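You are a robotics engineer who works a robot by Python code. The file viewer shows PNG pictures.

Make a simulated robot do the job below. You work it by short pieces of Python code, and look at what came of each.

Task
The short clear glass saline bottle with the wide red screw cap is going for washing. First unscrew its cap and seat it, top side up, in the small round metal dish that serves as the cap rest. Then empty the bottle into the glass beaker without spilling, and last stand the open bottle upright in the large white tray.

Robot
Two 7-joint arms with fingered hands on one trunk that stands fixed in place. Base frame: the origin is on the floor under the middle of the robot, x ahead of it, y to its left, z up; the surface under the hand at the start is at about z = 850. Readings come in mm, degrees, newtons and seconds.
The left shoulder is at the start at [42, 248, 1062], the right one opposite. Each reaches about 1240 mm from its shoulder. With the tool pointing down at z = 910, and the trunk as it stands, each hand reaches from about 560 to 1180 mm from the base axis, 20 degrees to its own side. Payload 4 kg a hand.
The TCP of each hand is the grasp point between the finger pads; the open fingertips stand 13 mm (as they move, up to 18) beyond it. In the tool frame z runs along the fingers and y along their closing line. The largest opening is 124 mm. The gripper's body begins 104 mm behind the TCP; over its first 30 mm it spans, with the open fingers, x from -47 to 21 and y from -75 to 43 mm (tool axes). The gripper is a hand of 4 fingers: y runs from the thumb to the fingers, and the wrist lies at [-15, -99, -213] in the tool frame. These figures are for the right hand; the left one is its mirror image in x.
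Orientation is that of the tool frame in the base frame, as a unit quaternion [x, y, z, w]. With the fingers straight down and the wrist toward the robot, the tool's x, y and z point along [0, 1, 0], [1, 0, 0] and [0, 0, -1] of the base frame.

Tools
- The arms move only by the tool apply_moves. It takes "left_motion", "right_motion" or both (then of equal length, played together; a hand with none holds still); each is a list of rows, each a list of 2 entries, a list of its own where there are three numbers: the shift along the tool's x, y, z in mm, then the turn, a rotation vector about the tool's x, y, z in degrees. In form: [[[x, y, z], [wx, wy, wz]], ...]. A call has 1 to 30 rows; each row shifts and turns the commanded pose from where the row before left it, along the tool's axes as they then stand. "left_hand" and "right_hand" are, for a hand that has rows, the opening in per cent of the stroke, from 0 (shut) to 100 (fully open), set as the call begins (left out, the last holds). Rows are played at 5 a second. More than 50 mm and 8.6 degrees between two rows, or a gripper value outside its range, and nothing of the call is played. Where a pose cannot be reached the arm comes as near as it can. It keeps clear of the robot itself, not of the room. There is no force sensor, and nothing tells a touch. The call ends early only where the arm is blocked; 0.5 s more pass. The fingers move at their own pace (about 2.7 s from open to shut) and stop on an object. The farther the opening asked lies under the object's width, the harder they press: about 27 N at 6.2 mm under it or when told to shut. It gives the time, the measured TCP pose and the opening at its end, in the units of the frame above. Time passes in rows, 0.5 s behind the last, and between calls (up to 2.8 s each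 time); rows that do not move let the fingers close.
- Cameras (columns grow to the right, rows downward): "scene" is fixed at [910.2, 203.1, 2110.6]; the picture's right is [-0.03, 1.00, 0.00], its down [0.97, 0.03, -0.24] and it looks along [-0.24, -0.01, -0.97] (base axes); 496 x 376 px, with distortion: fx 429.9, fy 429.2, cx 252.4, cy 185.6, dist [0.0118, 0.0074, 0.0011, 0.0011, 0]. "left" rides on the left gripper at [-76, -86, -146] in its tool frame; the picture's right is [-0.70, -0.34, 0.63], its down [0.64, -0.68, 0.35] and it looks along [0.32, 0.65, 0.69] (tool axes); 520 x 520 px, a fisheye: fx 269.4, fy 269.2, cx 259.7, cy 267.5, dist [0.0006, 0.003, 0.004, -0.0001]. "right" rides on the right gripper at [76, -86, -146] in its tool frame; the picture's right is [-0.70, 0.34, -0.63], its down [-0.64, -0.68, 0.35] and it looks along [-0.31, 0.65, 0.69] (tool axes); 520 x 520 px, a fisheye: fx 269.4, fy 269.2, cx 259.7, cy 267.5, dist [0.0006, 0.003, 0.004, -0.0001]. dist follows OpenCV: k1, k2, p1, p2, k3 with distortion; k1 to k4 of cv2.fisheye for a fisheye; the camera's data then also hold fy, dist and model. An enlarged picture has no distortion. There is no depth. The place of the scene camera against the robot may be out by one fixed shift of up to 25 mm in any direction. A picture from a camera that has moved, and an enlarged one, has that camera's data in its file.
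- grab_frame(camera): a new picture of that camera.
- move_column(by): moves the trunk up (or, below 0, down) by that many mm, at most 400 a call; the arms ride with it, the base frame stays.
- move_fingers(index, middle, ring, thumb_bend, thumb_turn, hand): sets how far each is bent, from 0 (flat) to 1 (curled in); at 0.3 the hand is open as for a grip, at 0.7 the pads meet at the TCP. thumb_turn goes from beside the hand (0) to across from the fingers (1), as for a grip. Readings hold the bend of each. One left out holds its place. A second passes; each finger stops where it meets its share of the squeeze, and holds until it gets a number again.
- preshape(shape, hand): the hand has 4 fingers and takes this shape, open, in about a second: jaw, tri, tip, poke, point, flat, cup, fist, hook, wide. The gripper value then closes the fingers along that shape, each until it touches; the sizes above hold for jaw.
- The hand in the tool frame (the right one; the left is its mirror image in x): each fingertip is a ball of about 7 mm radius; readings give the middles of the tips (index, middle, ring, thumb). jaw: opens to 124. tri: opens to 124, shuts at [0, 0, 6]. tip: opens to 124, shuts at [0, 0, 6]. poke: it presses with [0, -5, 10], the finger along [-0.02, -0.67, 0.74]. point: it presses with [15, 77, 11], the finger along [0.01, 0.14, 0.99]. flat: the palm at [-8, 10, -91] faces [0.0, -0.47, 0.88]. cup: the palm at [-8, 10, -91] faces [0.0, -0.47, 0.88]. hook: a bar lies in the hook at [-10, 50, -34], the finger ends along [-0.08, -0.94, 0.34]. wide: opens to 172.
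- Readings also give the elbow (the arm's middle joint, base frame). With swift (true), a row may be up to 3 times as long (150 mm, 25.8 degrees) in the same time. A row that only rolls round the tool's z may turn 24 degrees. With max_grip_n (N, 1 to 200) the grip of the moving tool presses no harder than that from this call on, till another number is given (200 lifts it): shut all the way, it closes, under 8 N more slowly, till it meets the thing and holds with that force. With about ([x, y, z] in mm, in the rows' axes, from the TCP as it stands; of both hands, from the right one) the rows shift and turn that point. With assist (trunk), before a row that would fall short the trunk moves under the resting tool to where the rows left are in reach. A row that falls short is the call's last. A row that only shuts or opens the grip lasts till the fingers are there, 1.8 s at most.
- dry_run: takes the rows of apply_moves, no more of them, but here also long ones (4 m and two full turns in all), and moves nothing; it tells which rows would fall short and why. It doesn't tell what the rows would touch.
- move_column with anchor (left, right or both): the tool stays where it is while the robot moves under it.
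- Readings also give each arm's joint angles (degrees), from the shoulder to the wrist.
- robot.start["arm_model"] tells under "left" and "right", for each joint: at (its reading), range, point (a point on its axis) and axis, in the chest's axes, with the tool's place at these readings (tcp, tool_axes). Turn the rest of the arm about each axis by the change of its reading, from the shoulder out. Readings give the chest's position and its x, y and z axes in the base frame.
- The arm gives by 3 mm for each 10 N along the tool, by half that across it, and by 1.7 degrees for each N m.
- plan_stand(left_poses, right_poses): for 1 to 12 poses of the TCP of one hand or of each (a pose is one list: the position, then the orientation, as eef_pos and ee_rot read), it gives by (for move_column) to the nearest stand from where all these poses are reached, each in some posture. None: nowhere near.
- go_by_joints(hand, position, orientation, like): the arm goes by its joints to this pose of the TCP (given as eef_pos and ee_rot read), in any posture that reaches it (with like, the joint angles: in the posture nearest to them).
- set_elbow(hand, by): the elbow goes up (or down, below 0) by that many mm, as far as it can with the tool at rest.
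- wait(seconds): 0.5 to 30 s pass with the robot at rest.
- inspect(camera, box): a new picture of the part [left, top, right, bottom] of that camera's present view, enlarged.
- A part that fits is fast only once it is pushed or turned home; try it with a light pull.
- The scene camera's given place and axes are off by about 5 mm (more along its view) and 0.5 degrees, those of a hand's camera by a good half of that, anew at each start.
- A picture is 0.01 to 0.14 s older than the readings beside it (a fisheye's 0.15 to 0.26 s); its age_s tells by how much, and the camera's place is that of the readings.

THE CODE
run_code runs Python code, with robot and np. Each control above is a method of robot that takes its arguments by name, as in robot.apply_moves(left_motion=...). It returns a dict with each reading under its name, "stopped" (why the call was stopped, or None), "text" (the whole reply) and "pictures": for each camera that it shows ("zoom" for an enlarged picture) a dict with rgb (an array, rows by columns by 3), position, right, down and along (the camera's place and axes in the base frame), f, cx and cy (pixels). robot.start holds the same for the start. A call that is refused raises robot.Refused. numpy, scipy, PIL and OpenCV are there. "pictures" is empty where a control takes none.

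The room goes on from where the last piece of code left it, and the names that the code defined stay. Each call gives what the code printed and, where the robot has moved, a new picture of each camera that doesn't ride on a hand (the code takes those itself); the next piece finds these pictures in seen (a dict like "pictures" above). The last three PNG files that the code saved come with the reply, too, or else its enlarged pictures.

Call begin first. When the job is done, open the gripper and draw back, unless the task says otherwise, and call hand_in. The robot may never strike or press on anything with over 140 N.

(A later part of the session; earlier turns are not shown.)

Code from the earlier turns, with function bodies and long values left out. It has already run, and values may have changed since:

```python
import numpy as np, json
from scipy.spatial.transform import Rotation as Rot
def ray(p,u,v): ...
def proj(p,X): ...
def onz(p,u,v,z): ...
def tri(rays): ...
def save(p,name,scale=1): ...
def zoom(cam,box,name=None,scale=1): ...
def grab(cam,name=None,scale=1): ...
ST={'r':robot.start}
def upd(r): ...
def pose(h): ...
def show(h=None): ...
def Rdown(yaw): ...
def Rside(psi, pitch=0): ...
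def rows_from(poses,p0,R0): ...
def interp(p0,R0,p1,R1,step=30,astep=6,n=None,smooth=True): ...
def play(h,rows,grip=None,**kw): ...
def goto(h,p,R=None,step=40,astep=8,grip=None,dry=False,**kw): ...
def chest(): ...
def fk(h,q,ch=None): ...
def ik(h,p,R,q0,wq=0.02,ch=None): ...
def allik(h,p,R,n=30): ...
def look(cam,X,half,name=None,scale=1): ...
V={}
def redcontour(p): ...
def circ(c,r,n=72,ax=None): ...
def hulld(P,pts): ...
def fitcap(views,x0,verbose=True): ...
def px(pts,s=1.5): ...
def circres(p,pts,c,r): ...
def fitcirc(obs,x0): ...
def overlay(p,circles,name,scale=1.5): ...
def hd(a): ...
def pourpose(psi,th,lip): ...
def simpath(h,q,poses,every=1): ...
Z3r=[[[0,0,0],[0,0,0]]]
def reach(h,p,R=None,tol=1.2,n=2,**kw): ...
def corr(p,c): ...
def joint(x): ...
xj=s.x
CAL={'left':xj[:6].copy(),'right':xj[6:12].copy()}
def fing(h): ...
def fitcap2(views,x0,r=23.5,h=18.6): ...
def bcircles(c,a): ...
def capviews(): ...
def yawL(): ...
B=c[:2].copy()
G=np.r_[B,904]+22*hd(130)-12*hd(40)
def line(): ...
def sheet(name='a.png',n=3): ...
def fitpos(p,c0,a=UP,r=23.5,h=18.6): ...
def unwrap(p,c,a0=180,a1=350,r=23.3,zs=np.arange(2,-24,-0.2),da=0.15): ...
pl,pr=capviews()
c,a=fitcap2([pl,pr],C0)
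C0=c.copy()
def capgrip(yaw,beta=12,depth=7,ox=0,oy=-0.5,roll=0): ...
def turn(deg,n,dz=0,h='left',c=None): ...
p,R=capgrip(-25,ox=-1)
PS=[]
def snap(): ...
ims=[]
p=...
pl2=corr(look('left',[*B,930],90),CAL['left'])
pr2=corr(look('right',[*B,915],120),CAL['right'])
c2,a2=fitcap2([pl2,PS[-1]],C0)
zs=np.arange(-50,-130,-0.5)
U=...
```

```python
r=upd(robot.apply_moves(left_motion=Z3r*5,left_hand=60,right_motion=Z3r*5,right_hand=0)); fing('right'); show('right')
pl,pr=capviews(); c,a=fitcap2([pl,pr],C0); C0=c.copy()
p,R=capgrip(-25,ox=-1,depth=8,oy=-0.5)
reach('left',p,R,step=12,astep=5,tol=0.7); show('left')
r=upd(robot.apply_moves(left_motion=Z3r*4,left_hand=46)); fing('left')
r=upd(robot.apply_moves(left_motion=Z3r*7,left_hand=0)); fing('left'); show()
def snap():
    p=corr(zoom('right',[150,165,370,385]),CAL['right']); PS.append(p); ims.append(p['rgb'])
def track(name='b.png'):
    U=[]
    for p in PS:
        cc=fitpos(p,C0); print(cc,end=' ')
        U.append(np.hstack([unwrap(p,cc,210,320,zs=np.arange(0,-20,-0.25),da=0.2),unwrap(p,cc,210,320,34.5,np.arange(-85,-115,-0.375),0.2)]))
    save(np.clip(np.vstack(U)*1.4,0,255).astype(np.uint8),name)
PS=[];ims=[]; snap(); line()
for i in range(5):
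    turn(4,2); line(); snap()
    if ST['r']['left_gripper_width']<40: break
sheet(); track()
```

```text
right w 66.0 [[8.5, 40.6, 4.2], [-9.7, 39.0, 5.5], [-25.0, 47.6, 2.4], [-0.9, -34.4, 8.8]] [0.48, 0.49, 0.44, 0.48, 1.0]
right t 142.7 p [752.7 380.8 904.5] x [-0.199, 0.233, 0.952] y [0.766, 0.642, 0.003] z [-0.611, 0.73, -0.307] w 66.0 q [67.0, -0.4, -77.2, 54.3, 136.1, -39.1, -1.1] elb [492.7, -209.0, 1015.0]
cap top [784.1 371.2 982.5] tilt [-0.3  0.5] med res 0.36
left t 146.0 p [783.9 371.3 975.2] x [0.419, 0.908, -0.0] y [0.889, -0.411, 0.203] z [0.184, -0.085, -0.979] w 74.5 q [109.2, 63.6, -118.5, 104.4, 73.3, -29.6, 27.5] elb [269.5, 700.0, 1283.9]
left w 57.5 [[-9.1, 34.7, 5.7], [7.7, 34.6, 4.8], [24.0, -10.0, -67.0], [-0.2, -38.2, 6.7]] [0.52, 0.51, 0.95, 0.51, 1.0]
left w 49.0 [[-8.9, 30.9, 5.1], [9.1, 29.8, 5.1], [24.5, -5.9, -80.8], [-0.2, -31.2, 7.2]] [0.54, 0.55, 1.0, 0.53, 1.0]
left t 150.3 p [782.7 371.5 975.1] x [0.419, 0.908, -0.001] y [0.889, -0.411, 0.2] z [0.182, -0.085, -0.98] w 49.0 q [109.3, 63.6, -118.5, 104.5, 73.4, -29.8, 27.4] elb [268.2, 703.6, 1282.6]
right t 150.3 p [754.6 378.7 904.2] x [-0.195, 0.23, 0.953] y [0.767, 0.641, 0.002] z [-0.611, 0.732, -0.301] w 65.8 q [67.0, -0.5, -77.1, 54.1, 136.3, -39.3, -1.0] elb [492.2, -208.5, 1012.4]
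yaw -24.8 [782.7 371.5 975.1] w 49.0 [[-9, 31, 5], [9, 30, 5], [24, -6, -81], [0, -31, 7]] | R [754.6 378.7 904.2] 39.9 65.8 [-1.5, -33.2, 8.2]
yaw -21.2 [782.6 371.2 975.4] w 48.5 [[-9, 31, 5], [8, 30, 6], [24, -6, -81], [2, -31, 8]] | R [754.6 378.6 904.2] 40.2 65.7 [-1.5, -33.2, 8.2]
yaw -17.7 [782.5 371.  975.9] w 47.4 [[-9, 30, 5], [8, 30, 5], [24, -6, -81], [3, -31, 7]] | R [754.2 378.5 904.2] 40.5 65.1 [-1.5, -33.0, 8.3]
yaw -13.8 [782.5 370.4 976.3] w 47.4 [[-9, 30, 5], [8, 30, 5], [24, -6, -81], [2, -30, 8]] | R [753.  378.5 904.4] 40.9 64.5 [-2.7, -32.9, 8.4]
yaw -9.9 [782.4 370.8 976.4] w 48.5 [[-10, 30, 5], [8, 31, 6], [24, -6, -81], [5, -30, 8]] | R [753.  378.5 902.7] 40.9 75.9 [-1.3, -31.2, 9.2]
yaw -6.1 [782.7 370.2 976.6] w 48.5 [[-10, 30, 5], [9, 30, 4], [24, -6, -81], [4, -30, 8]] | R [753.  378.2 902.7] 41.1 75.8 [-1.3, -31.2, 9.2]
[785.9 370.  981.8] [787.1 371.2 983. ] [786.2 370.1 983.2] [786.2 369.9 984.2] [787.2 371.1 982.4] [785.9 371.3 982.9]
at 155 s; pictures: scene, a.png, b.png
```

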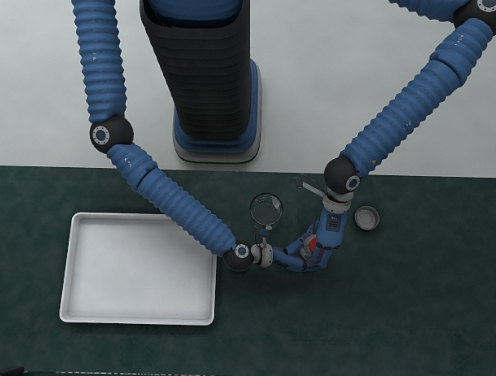

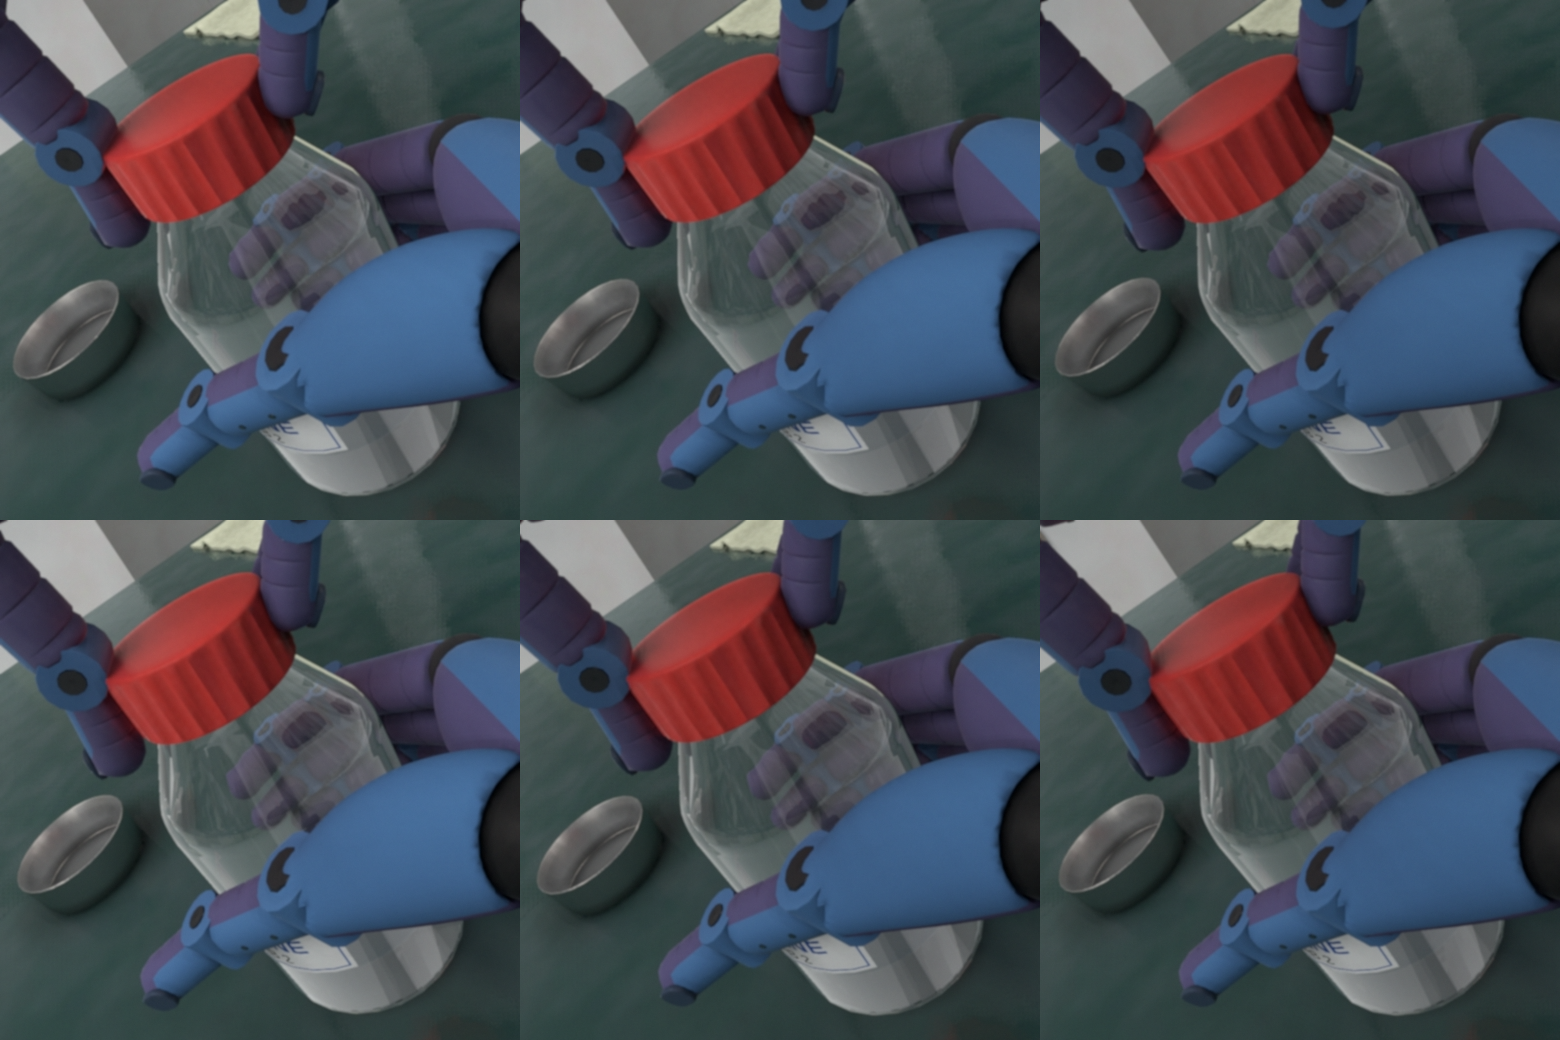

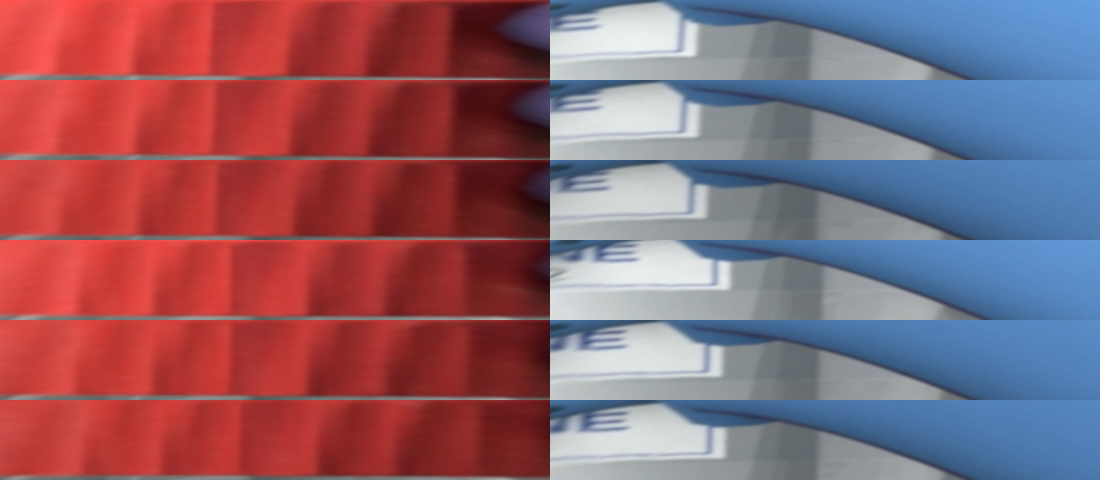

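```python
PS=[];ims=[]
for i in range(6):
    turn(3,2); line(); snap()
    if ST['r']['left_gripper_width']<42: break
sheet(); track()
```

```text
yaw -2.6 [783.  370.7 976.9] w 49.6 [[-9, 30, 5], [9, 30, 5], [24, -6, -81], [-2, -30, 9]] | R [752.8 378.4 902.6] 40.7 75.8 [-1.3, -31.2, 9.2]
yaw 0.7 [782.9 370.  976.4] w 48.7 [[-9, 30, 5], [10, 30, 5], [24, -6, -81], [1, -30, 9]] | R [752.9 378.5 902.5] 40.5 75.8 [-1.3, -31.2, 9.2]
yaw 3.7 [783.  370.2 976.6] w 47.5 [[-9, 30, 5], [10, 30, 5], [24, -6, -81], [3, -31, 8]] | R [752.9 379.  902.6] 40.6 75.9 [-1.3, -31.2, 9.2]
yaw 7.0 [783.2 368.8 976.9] w 48.6 [[-9, 30, 5], [10, 30, 5], [24, -6, -81], [2, -29, 10]] | R [752.8 378.5 902.6] 40.2 64.7 [0.2, -30.5, 8.5]
yaw 10.1 [783.5 368.8 977. ] w 48.9 [[-9, 30, 5], [10, 30, 5], [24, -6, -81], [2, -29, 10]] | R [752.8 378.5 902.6] 40.1 64.2 [0.2, -30.5, 8.5]
yaw 13.1 [783.4 369.  977. ] w 48.9 [[-9, 30, 5], [10, 30, 5], [24, -6, -81], [2, -29, 10]] | R [752.8 378.6 902.6] 40.1 64.1 [0.2, -30.5, 8.5]
[785.6 370.3 982.7] [787.6 371.  982.6] [786.6 374.  982.3] [787.7 374.2 981.6] [788.6 374.6 981.8] [788.8 375.2 981.7]
at 160 s; pictures: scene, a.png, b.png
```

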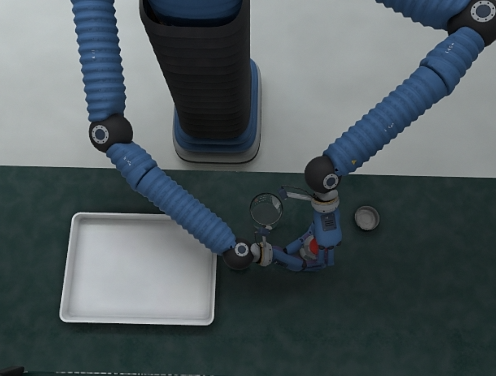

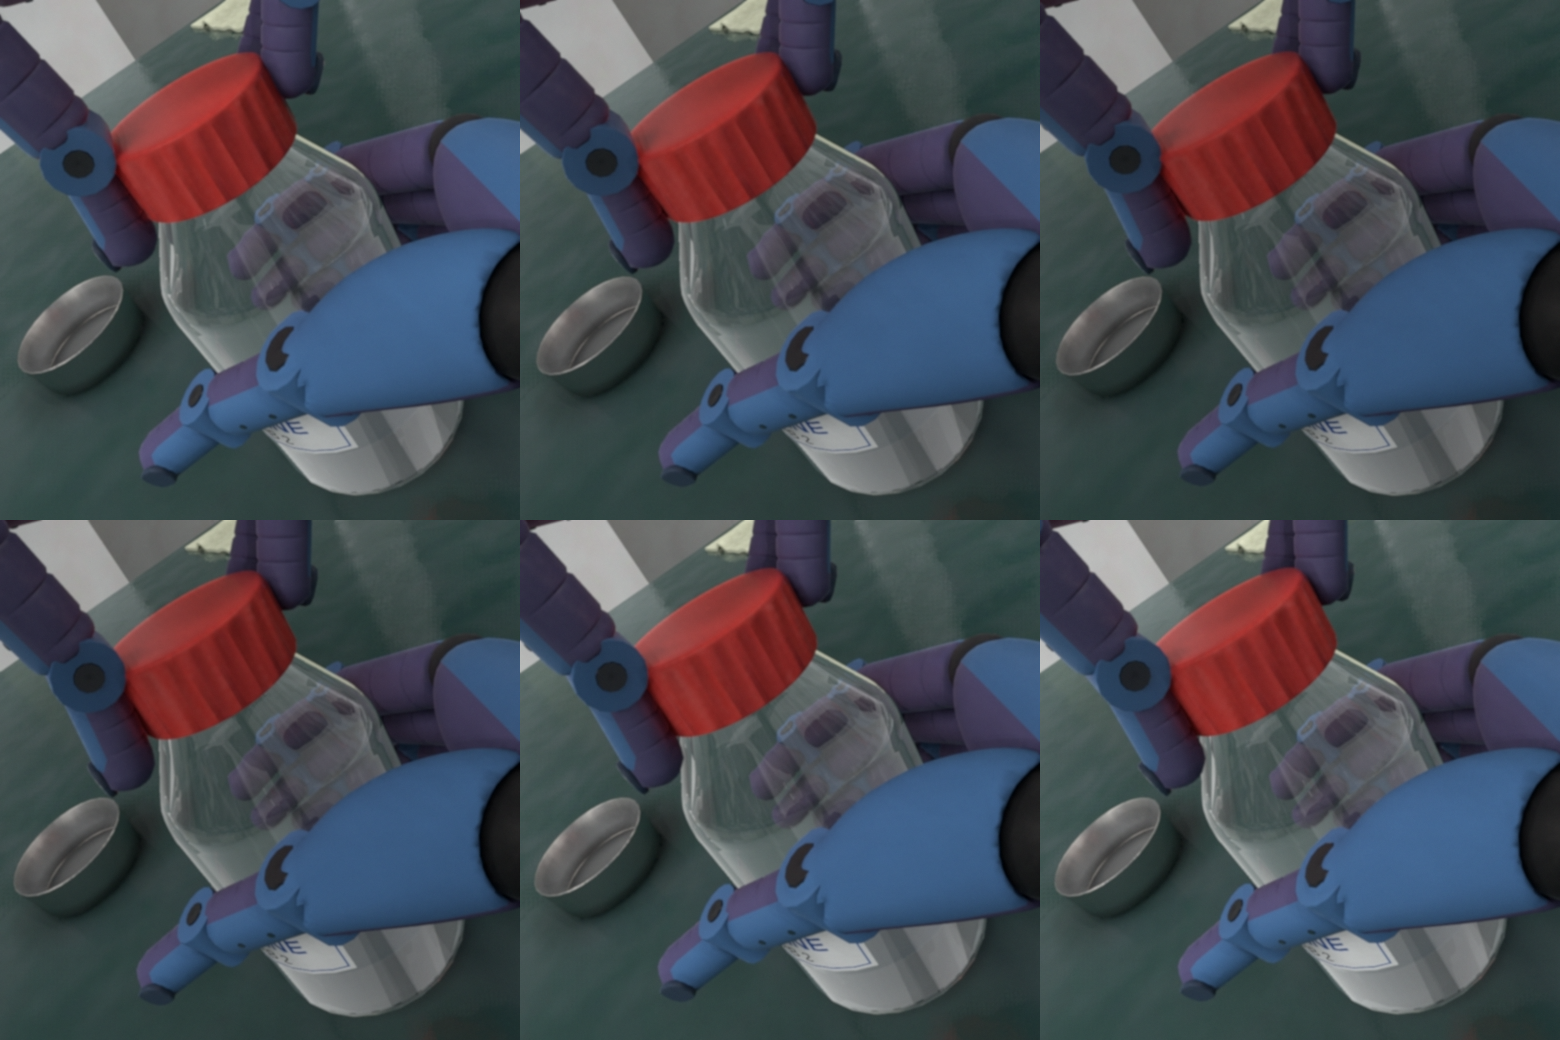

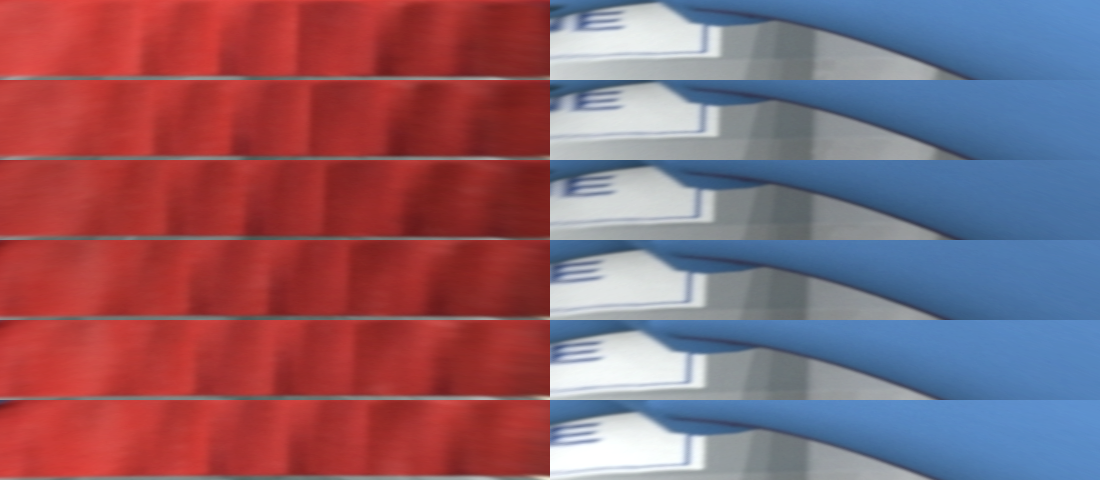

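```python
C0=np.array([784.5,370.7,983.])
PS=[];ims=[]
for i in range(6):
    r=turn(13,4,dz=0.15); line(); snap()
    if ST['r']['left_gripper_width']<42 or r.get('stopped'): break
sheet(); track(); show()
```

```text
yaw 26.2 [782.5 369.3 976.3] w 49.2 [[-9, 30, 5], [10, 30, 5], [24, -6, -81], [2, -29, 10]] | R [752.7 378.8 902.4] 40.1 63.8 [0.2, -30.5, 8.5]
yaw 39.1 [784.  366.9 976.9] w 48.4 [[-9, 30, 5], [10, 30, 5], [24, -6, -81], [2, -30, 8]] | R [752.6 378.4 902.2] 40.2 63.1 [-1.1, -31.0, 8.6]
yaw 51.8 [786.2 367.9 977.5] w 48.7 [[-9, 30, 5], [10, 30, 5], [24, -6, -81], [3, -31, 9]] | R [753.6 379.9 903.5] 40.3 63.3 [-1.1, -31.0, 8.6]
yaw 64.9 [785.6 368.7 978. ] w 47.7 [[-9, 30, 5], [10, 30, 5], [24, -6, -81], [2, -31, 8]] | R [753.6 380.  903.5] 40.3 63.1 [-1.1, -31.0, 8.6]
yaw 77.8 [787.3 368.  977.6] w 66.3 [[-8, 32, 6], [10, 30, 5], [24, -6, -81], [2, -29, 9]] | R [753.4 380.4 903.4] 40.3 77.4 [0.3, -28.1, 10.3]
yaw 91.1 [787.4 367.9 977.6] w 48.8 [[-9, 30, 5], [10, 30, 5], [24, -6, -81], [4, -29, 8]] | R [751.8 382.6 903.8] 40.4 63.4 [-1.4, -30.8, 8.1]
[788.7 376.2 981.7] [788.5 373.8 983.1] [789.7 375.3 982.6] [789.7 375.8 982.7] [788.6 370.9 985.6] [785.5 376.5 984. ] left t 167.7 p [787.4 367.9 977.6] x [-1.0, -0.017, -0.01] y [-0.019, 0.978, 0.207] z [0.006, 0.207, -0.978] w 48.8 q [104.3, 38.7, -114.6, 91.0, 68.0, -111.1, 138.5] elb [432.7, 544.8, 1303.3]
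right t 167.7 p [751.8 382.6 903.8] x [-0.192, 0.233, 0.953] y [0.762, 0.648, -0.005] z [-0.619, 0.725, -0.302] w 63.4 q [67.0, -1.0, -77.0, 53.5, 135.9, -39.9, -0.8] elb [488.9, -202.1, 1013.6]
at 168 s; pictures: scene, a.png, b.png
```

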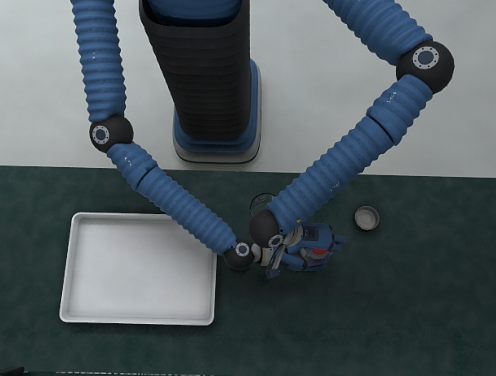

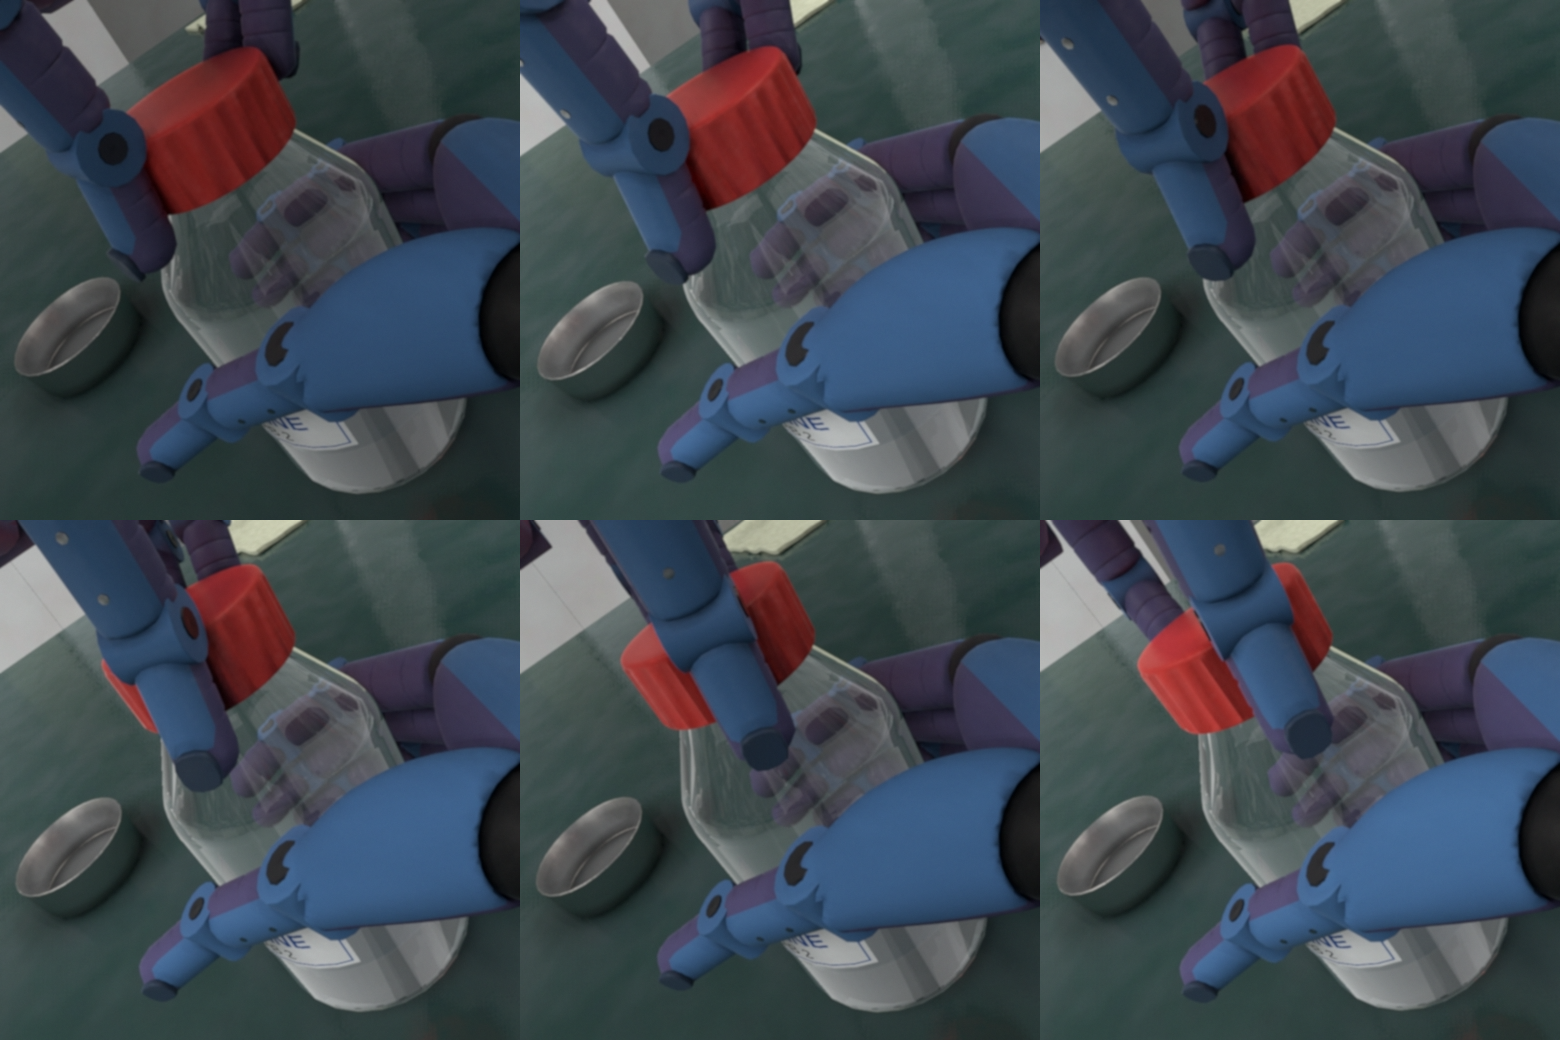

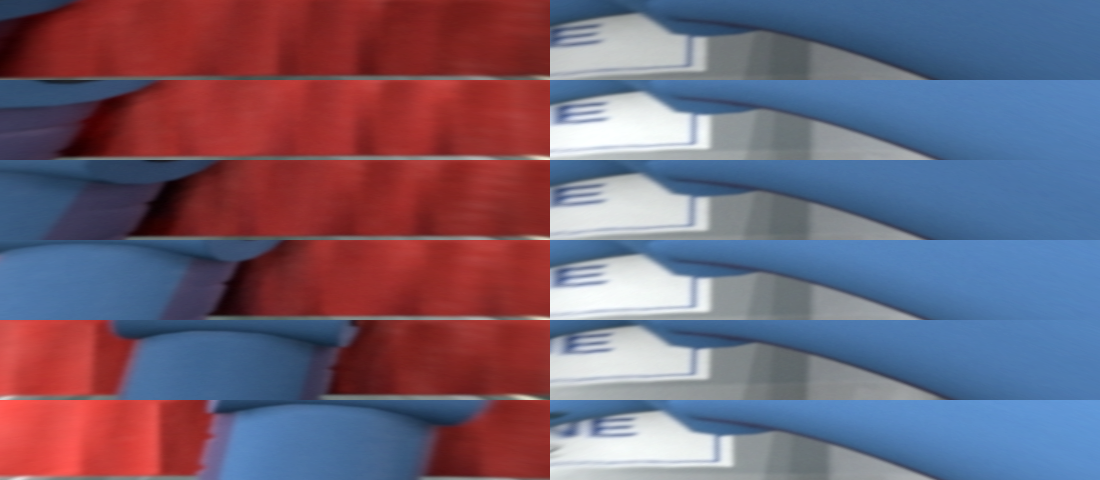

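```python
def back(yaw1):
    r=upd(robot.apply_moves(left_motion=Z3r*5,left_hand=62))
    p,R=pose('left'); goto('left',p+[0,0,40],R,step=20)
    d=yaw1-yawL(); turn(d,int(np.ceil(abs(d)/7.5)))
def regrip(yaw,**kw):
    p,R=capgrip(yaw,**kw)
    reach('left',p,R,step=12,astep=5,tol=0.7)
    r=upd(robot.apply_moves(left_motion=Z3r*4,left_hand=46))
    r=upd(robot.apply_moves(left_motion=Z3r*7,left_hand=0)); line()
back(-85); show()
pl,pr=capviews(); c,a=fitcap2([pl,pr],C0); C0=c.copy()
overlay(pl,bcircles(c,a),'a.png'); overlay(pr,bcircles(c,a),'b.png')
```

```text
left t 176.7 p [ 783.2  372.8 1016.2] x [0.996, 0.083, -0.015] y [0.084, -0.973, 0.214] z [0.003, -0.215, -0.977] w 79.4 q [96.7, 57.1, -98.8, 80.4, 140.3, -67.0, -73.6] elb [324.9, 664.7, 1243.0]
right t 176.7 p [753.4 380.7 903.2] x [-0.198, 0.233, 0.952] y [0.766, 0.643, 0.002] z [-0.612, 0.73, -0.306] w 75.8 q [67.0, -0.3, -77.0, 54.7, 135.6, -39.0, -0.6] elb [492.8, -212.0, 1012.1]
cap top [784.6 372.6 984.2] tilt [-1.5  1. ] med res 0.17
at 177 s; pictures: scene, a.png, b.png
```

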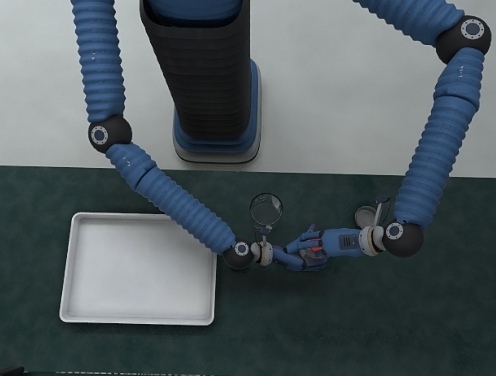

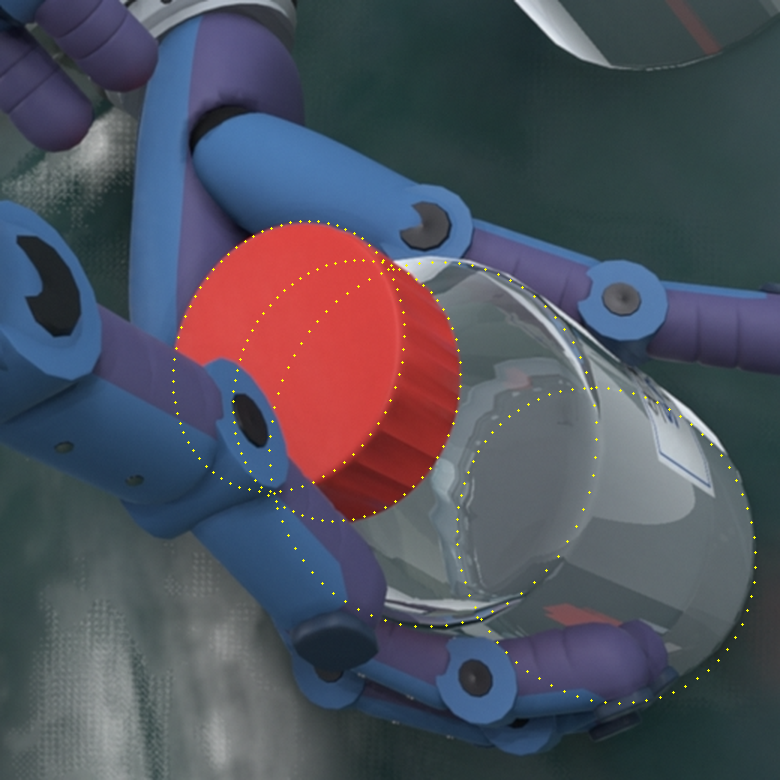

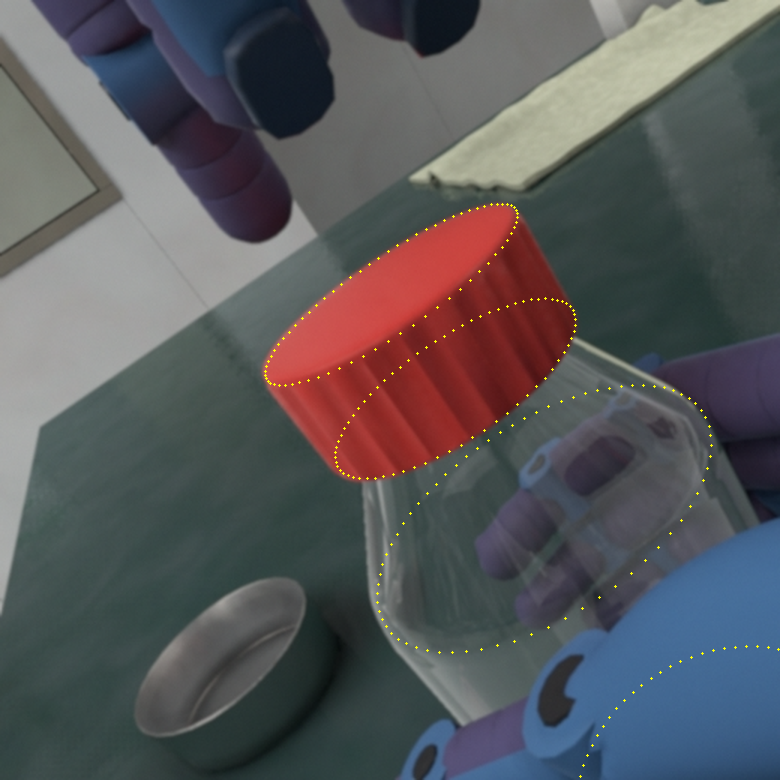

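```python
regrip(-85,depth=8,ox=0)
PS=[];ims=[]
for i in range(6):
    r=turn(25,7,dz=0.3); line(); snap()
    if ST['r']['left_gripper_width']<42 or r.get('stopped'): break
sheet(); track()
```

```text
yaw -85.0 [784.4 370.7 977.9] w 49.3 [[-9, 27, 5], [9, 28, 5], [24, -8, -76], [0, -35, 8]] | R [752.8 379.7 903.3] 39.8 64.3 [-1.4, -32.8, 9.2]
yaw -60.3 [784.5 371.  978.2] w 48.3 [[-9, 27, 5], [9, 29, 5], [24, -7, -79], [1, -32, 8]] | R [753.1 379.8 903.5] 40.1 63.9 [-0.8, -32.2, 8.7]
yaw -35.2 [785.4 372.1 979.3] w 47.4 [[-10, 28, 5], [8, 29, 7], [24, -5, -80], [0, -32, 8]] | R [753.4 380.1 903.5] 40.2 63.8 [-0.8, -32.2, 8.7]
yaw -10.4 [786.1 370.7 978.3] w 48.2 [[-10, 28, 5], [8, 29, 7], [24, -5, -80], [0, -30, 8]] | R [753.5 380.  903.7] 40.2 76.2 [0.4, -29.3, 8.9]
yaw 14.6 [785.1 371.1 979.7] w 48.2 [[-10, 28, 5], [8, 29, 7], [24, -5, -80], [0, -30, 8]] | R [753.7 380.4 903.9] 40.4 76.8 [-0.1, -29.0, 8.4]
yaw 39.4 [785.6 370.8 980.1] w 48.2 [[-10, 28, 5], [8, 29, 7], [24, -5, -80], [0, -30, 8]] | R [753.4 380.8 904.3] 40.3 76.8 [-0.1, -29.0, 8.4]
yaw 64.4 [788.1 371.2 980.6] w 48.0 [[-10, 28, 5], [8, 29, 7], [24, -5, -80], [1, -30, 9]] | R [753.9 381.2 904.9] 40.3 76.0 [-0.7, -30.5, 8.5]
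[788.4 373.8 982.1] [786.9 375.7 984.5] [787.7 374.9 984.8] [787.3 378.  984.1] [788.3 379.8 983.6] [786.  373.9 989. ]
at 195 s; pictures: scene, a.png, b.png
```

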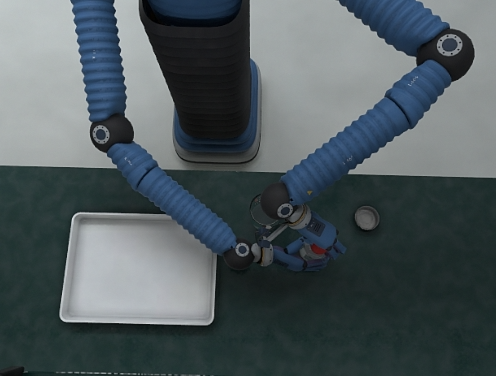

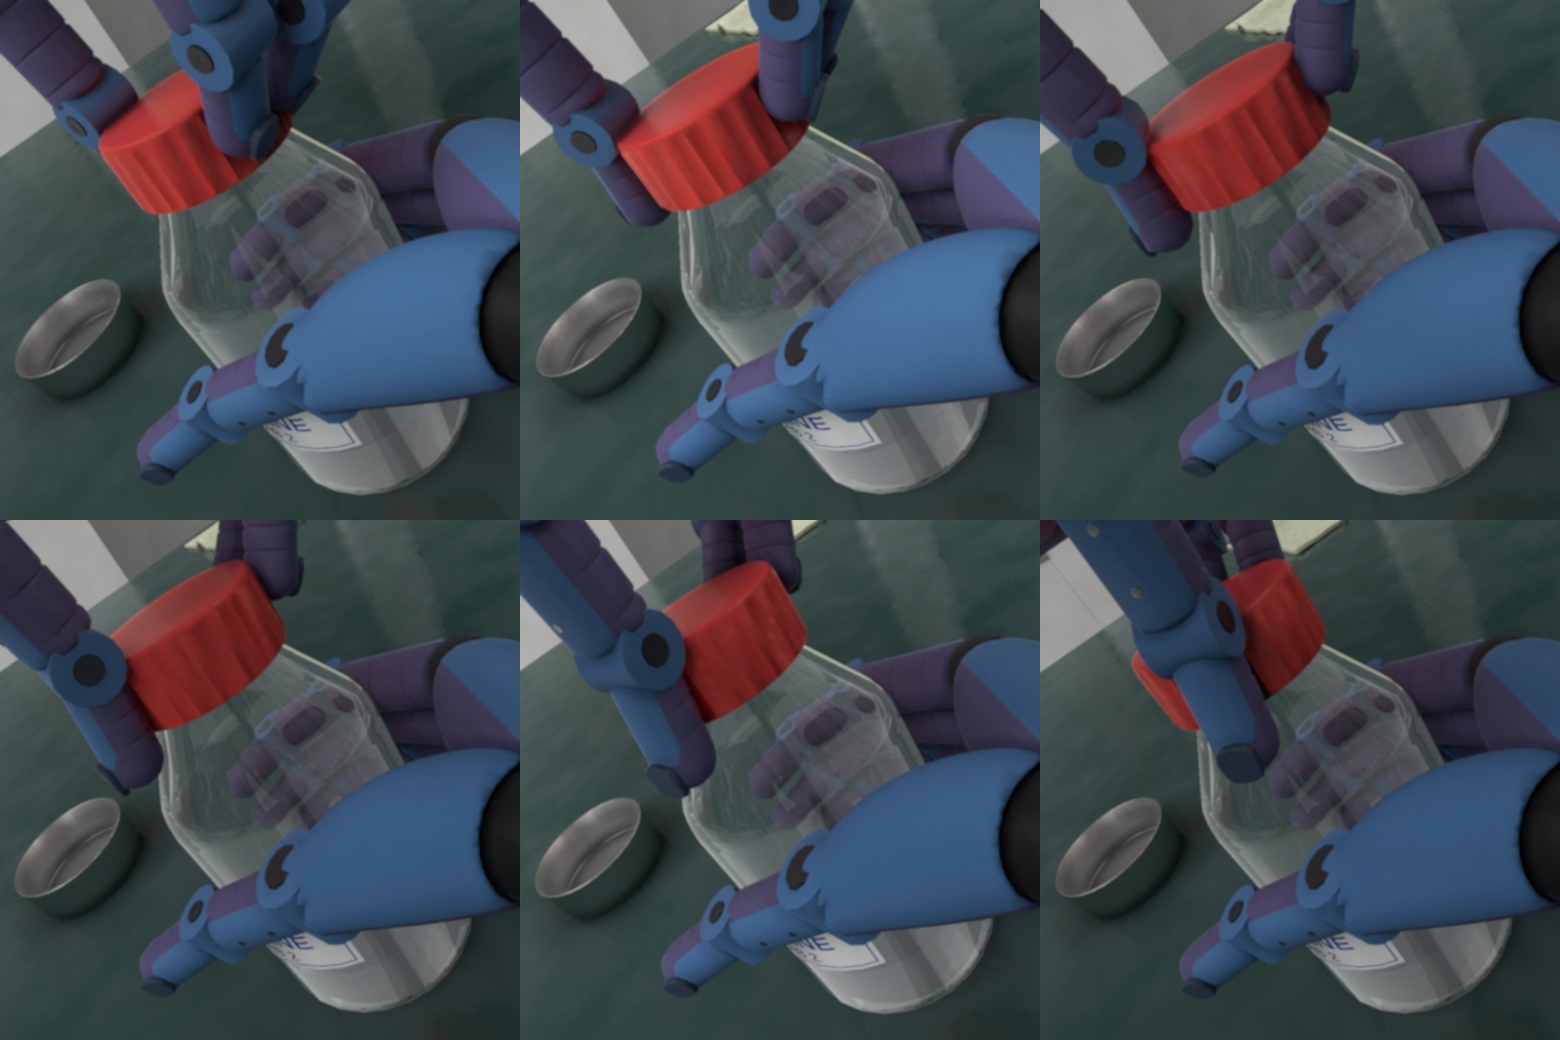

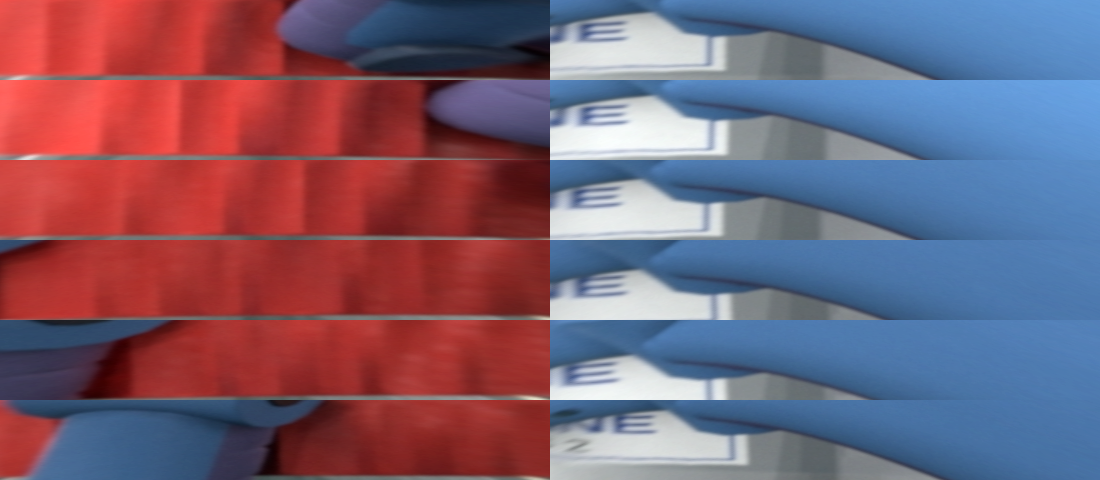

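```python
back(-85)
pl,pr=capviews(); c,a=fitcap2([pl,pr],C0); C0=c.copy(); show('right')
overlay(pr,bcircles(c,a),'c.png')
regrip(-85,depth=8,ox=0,oy=0.5)
PS=[];ims=[]
for i in range(6):
    r=turn(25,7,dz=0.3); line(); snap()
    if ST['r']['left_gripper_width']<42 or r.get('stopped'): break
sheet()
```

```text
cap top [782.5 372.6 987.2] tilt [-2.1  2.8] med res 0.24
right t 204.7 p [752.5 379.8 903.8] x [-0.197, 0.231, 0.953] y [0.767, 0.642, 0.003] z [-0.61, 0.731, -0.304] w 75.3 q [66.0, -0.8, -76.6, 53.5, 135.7, -39.5, -1.8] elb [489.0, -204.6, 1012.9]
yaw -85.3 [782.5 371.9 980.4] w 45.5 [[-9, 28, 4], [10, 30, 5], [25, -6, -79], [0, -32, 7]] | R [752.2 380.2 903.8] 39.9 74.9 [0.1, -29.1, 10.4]
yaw -60.6 [783.2 372.7 981.1] w 45.4 [[-9, 28, 4], [8, 30, 5], [25, -6, -79], [0, -32, 8]] | R [752.  380.4 903.7] 39.8 74.9 [1.0, -28.9, 10.5]
yaw -35.4 [783.3 372.8 981.7] w 45.2 [[-9, 28, 4], [8, 30, 5], [25, -6, -79], [0, -32, 8]] | R [753.2 379.5 903.7] 40.1 63.2 [1.2, -32.2, 9.1]
yaw -10.3 [781.3 373.  982. ] w 43.9 [[-9, 28, 4], [8, 30, 5], [25, -6, -79], [0, -32, 7]] | R [752.9 380.2 902.9] 40.2 75.8 [1.5, -30.5, 9.2]
yaw 14.7 [782.  370.8 983. ] w 46.2 [[-9, 28, 6], [8, 30, 5], [25, -6, -79], [-2, -31, 8]] | R [752.9 380.1 903. ] 40.0 75.8 [0.2, -30.8, 9.2]
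yaw 39.9 [782.8 369.6 982. ] w 45.3 [[-9, 26, 6], [8, 30, 5], [25, -6, -79], [0, -31, 8]] | R [752.6 380.2 902.9] 40.1 75.8 [0.2, -30.8, 9.2]
yaw 64.8 [785.9 369.8 983.8] w 43.8 [[-9, 26, 6], [9, 30, 7], [25, -6, -79], [0, -31, 8]] | R [752.9 380.1 903. ] 40.1 63.6 [1.7, -32.6, 8.8]
at 224 s; pictures: scene, c.png, a.png
```

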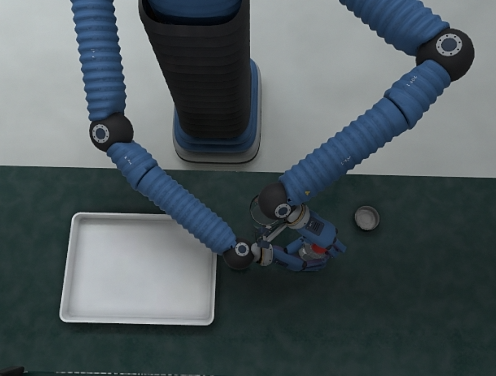

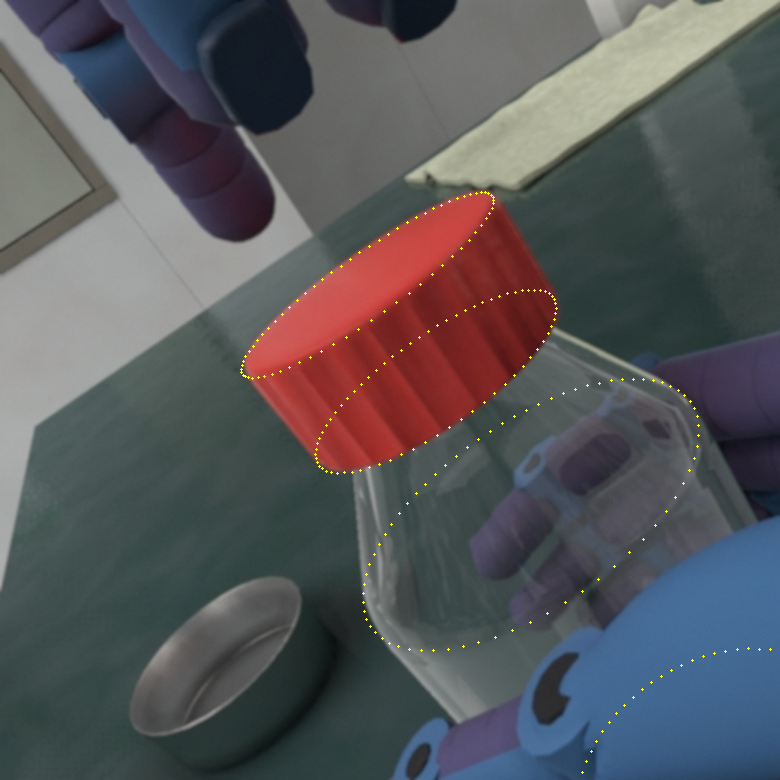

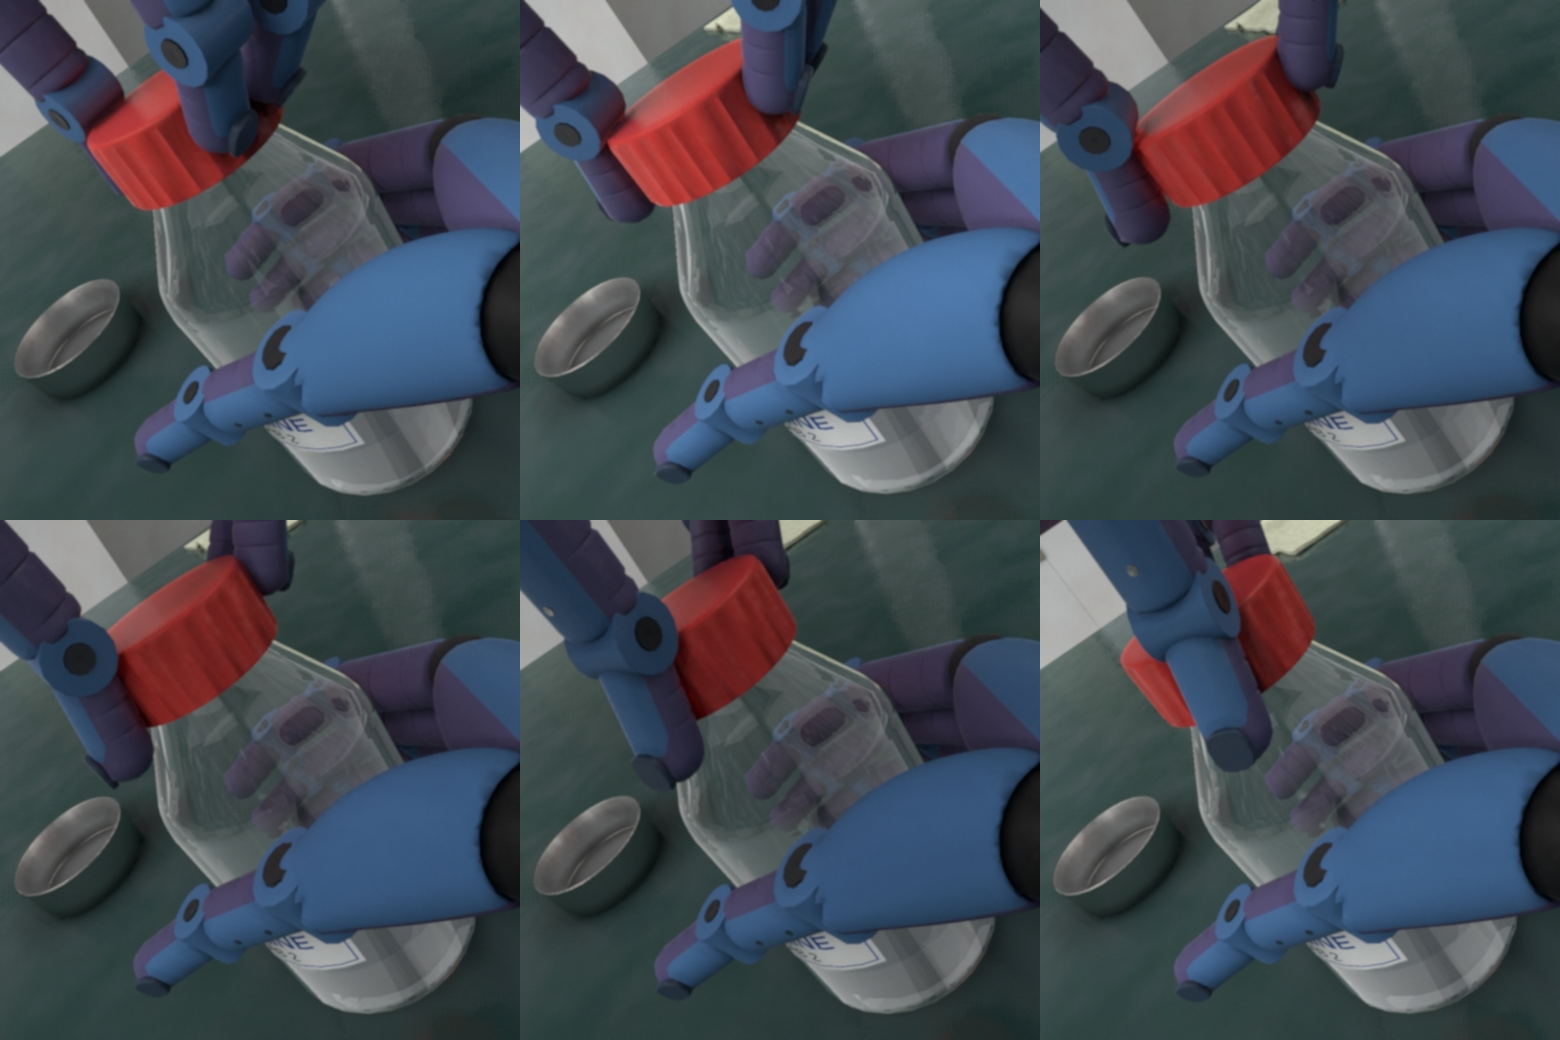

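```python
PS=[];ims=[]; snap(); line()
for i in range(2):
    turn(0,2,dz=2.2); line(); snap()
sheet()
```

```text
yaw 64.8 [785.9 369.8 983.8] w 43.8 [[-9, 26, 6], [9, 30, 7], [25, -6, -79], [0, -31, 8]] | R [752.9 380.1 903. ] 40.1 63.6 [1.7, -32.6, 8.8]
yaw 64.9 [785.9 370.3 984.2] w 43.8 [[-9, 26, 6], [9, 30, 7], [25, -6, -79], [0, -32, 7]] | R [752.8 380.2 903.1] 40.2 63.6 [1.7, -32.6, 8.8]
yaw 64.9 [784.3 371.5 986.7] w 43.2 [[-9, 28, 6], [9, 30, 7], [25, -6, -79], [-2, -31, 7]] | R [752.2 379.7 904.1] 40.0 63.6 [1.7, -32.6, 8.8]
at 225 s; pictures: scene, a.png
```

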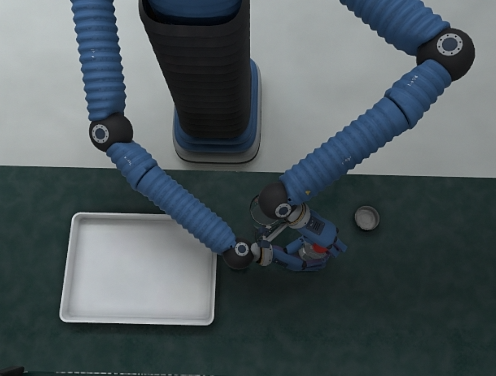

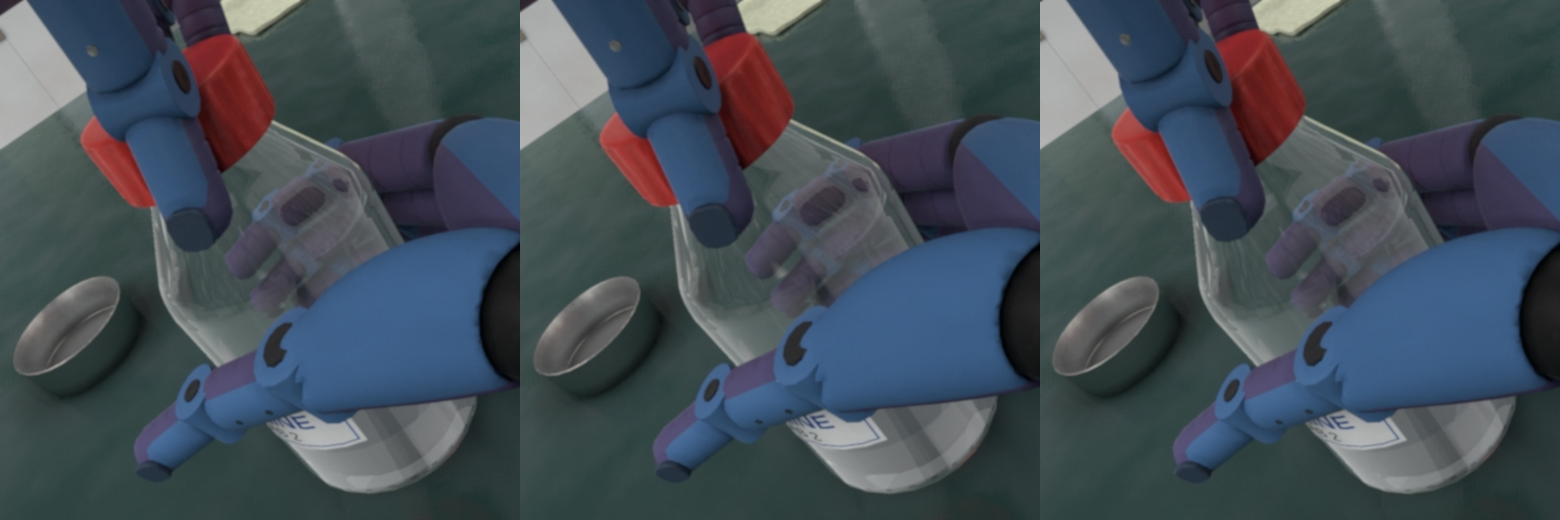

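```python
PS=[];ims=[]; snap()
turn(0,3,dz=5); line(); snap()
turn(0,4,dz=-9.5); line(); snap()
sheet()
```

```text
yaw 64.9 [784.2 370.5 990.9] w 43.2 [[-9, 28, 6], [9, 30, 7], [25, -6, -79], [-2, -31, 7]] | R [752.2 379.6 904.2] 39.9 63.6 [1.7, -32.6, 8.8]
yaw 64.9 [784.7 370.5 983.3] w 43.2 [[-9, 28, 6], [9, 30, 7], [25, -6, -79], [-2, -31, 7]] | R [752.2 379.7 904.2] 39.9 63.6 [1.7, -32.6, 8.8]
at 227 s; pictures: scene, a.png
```

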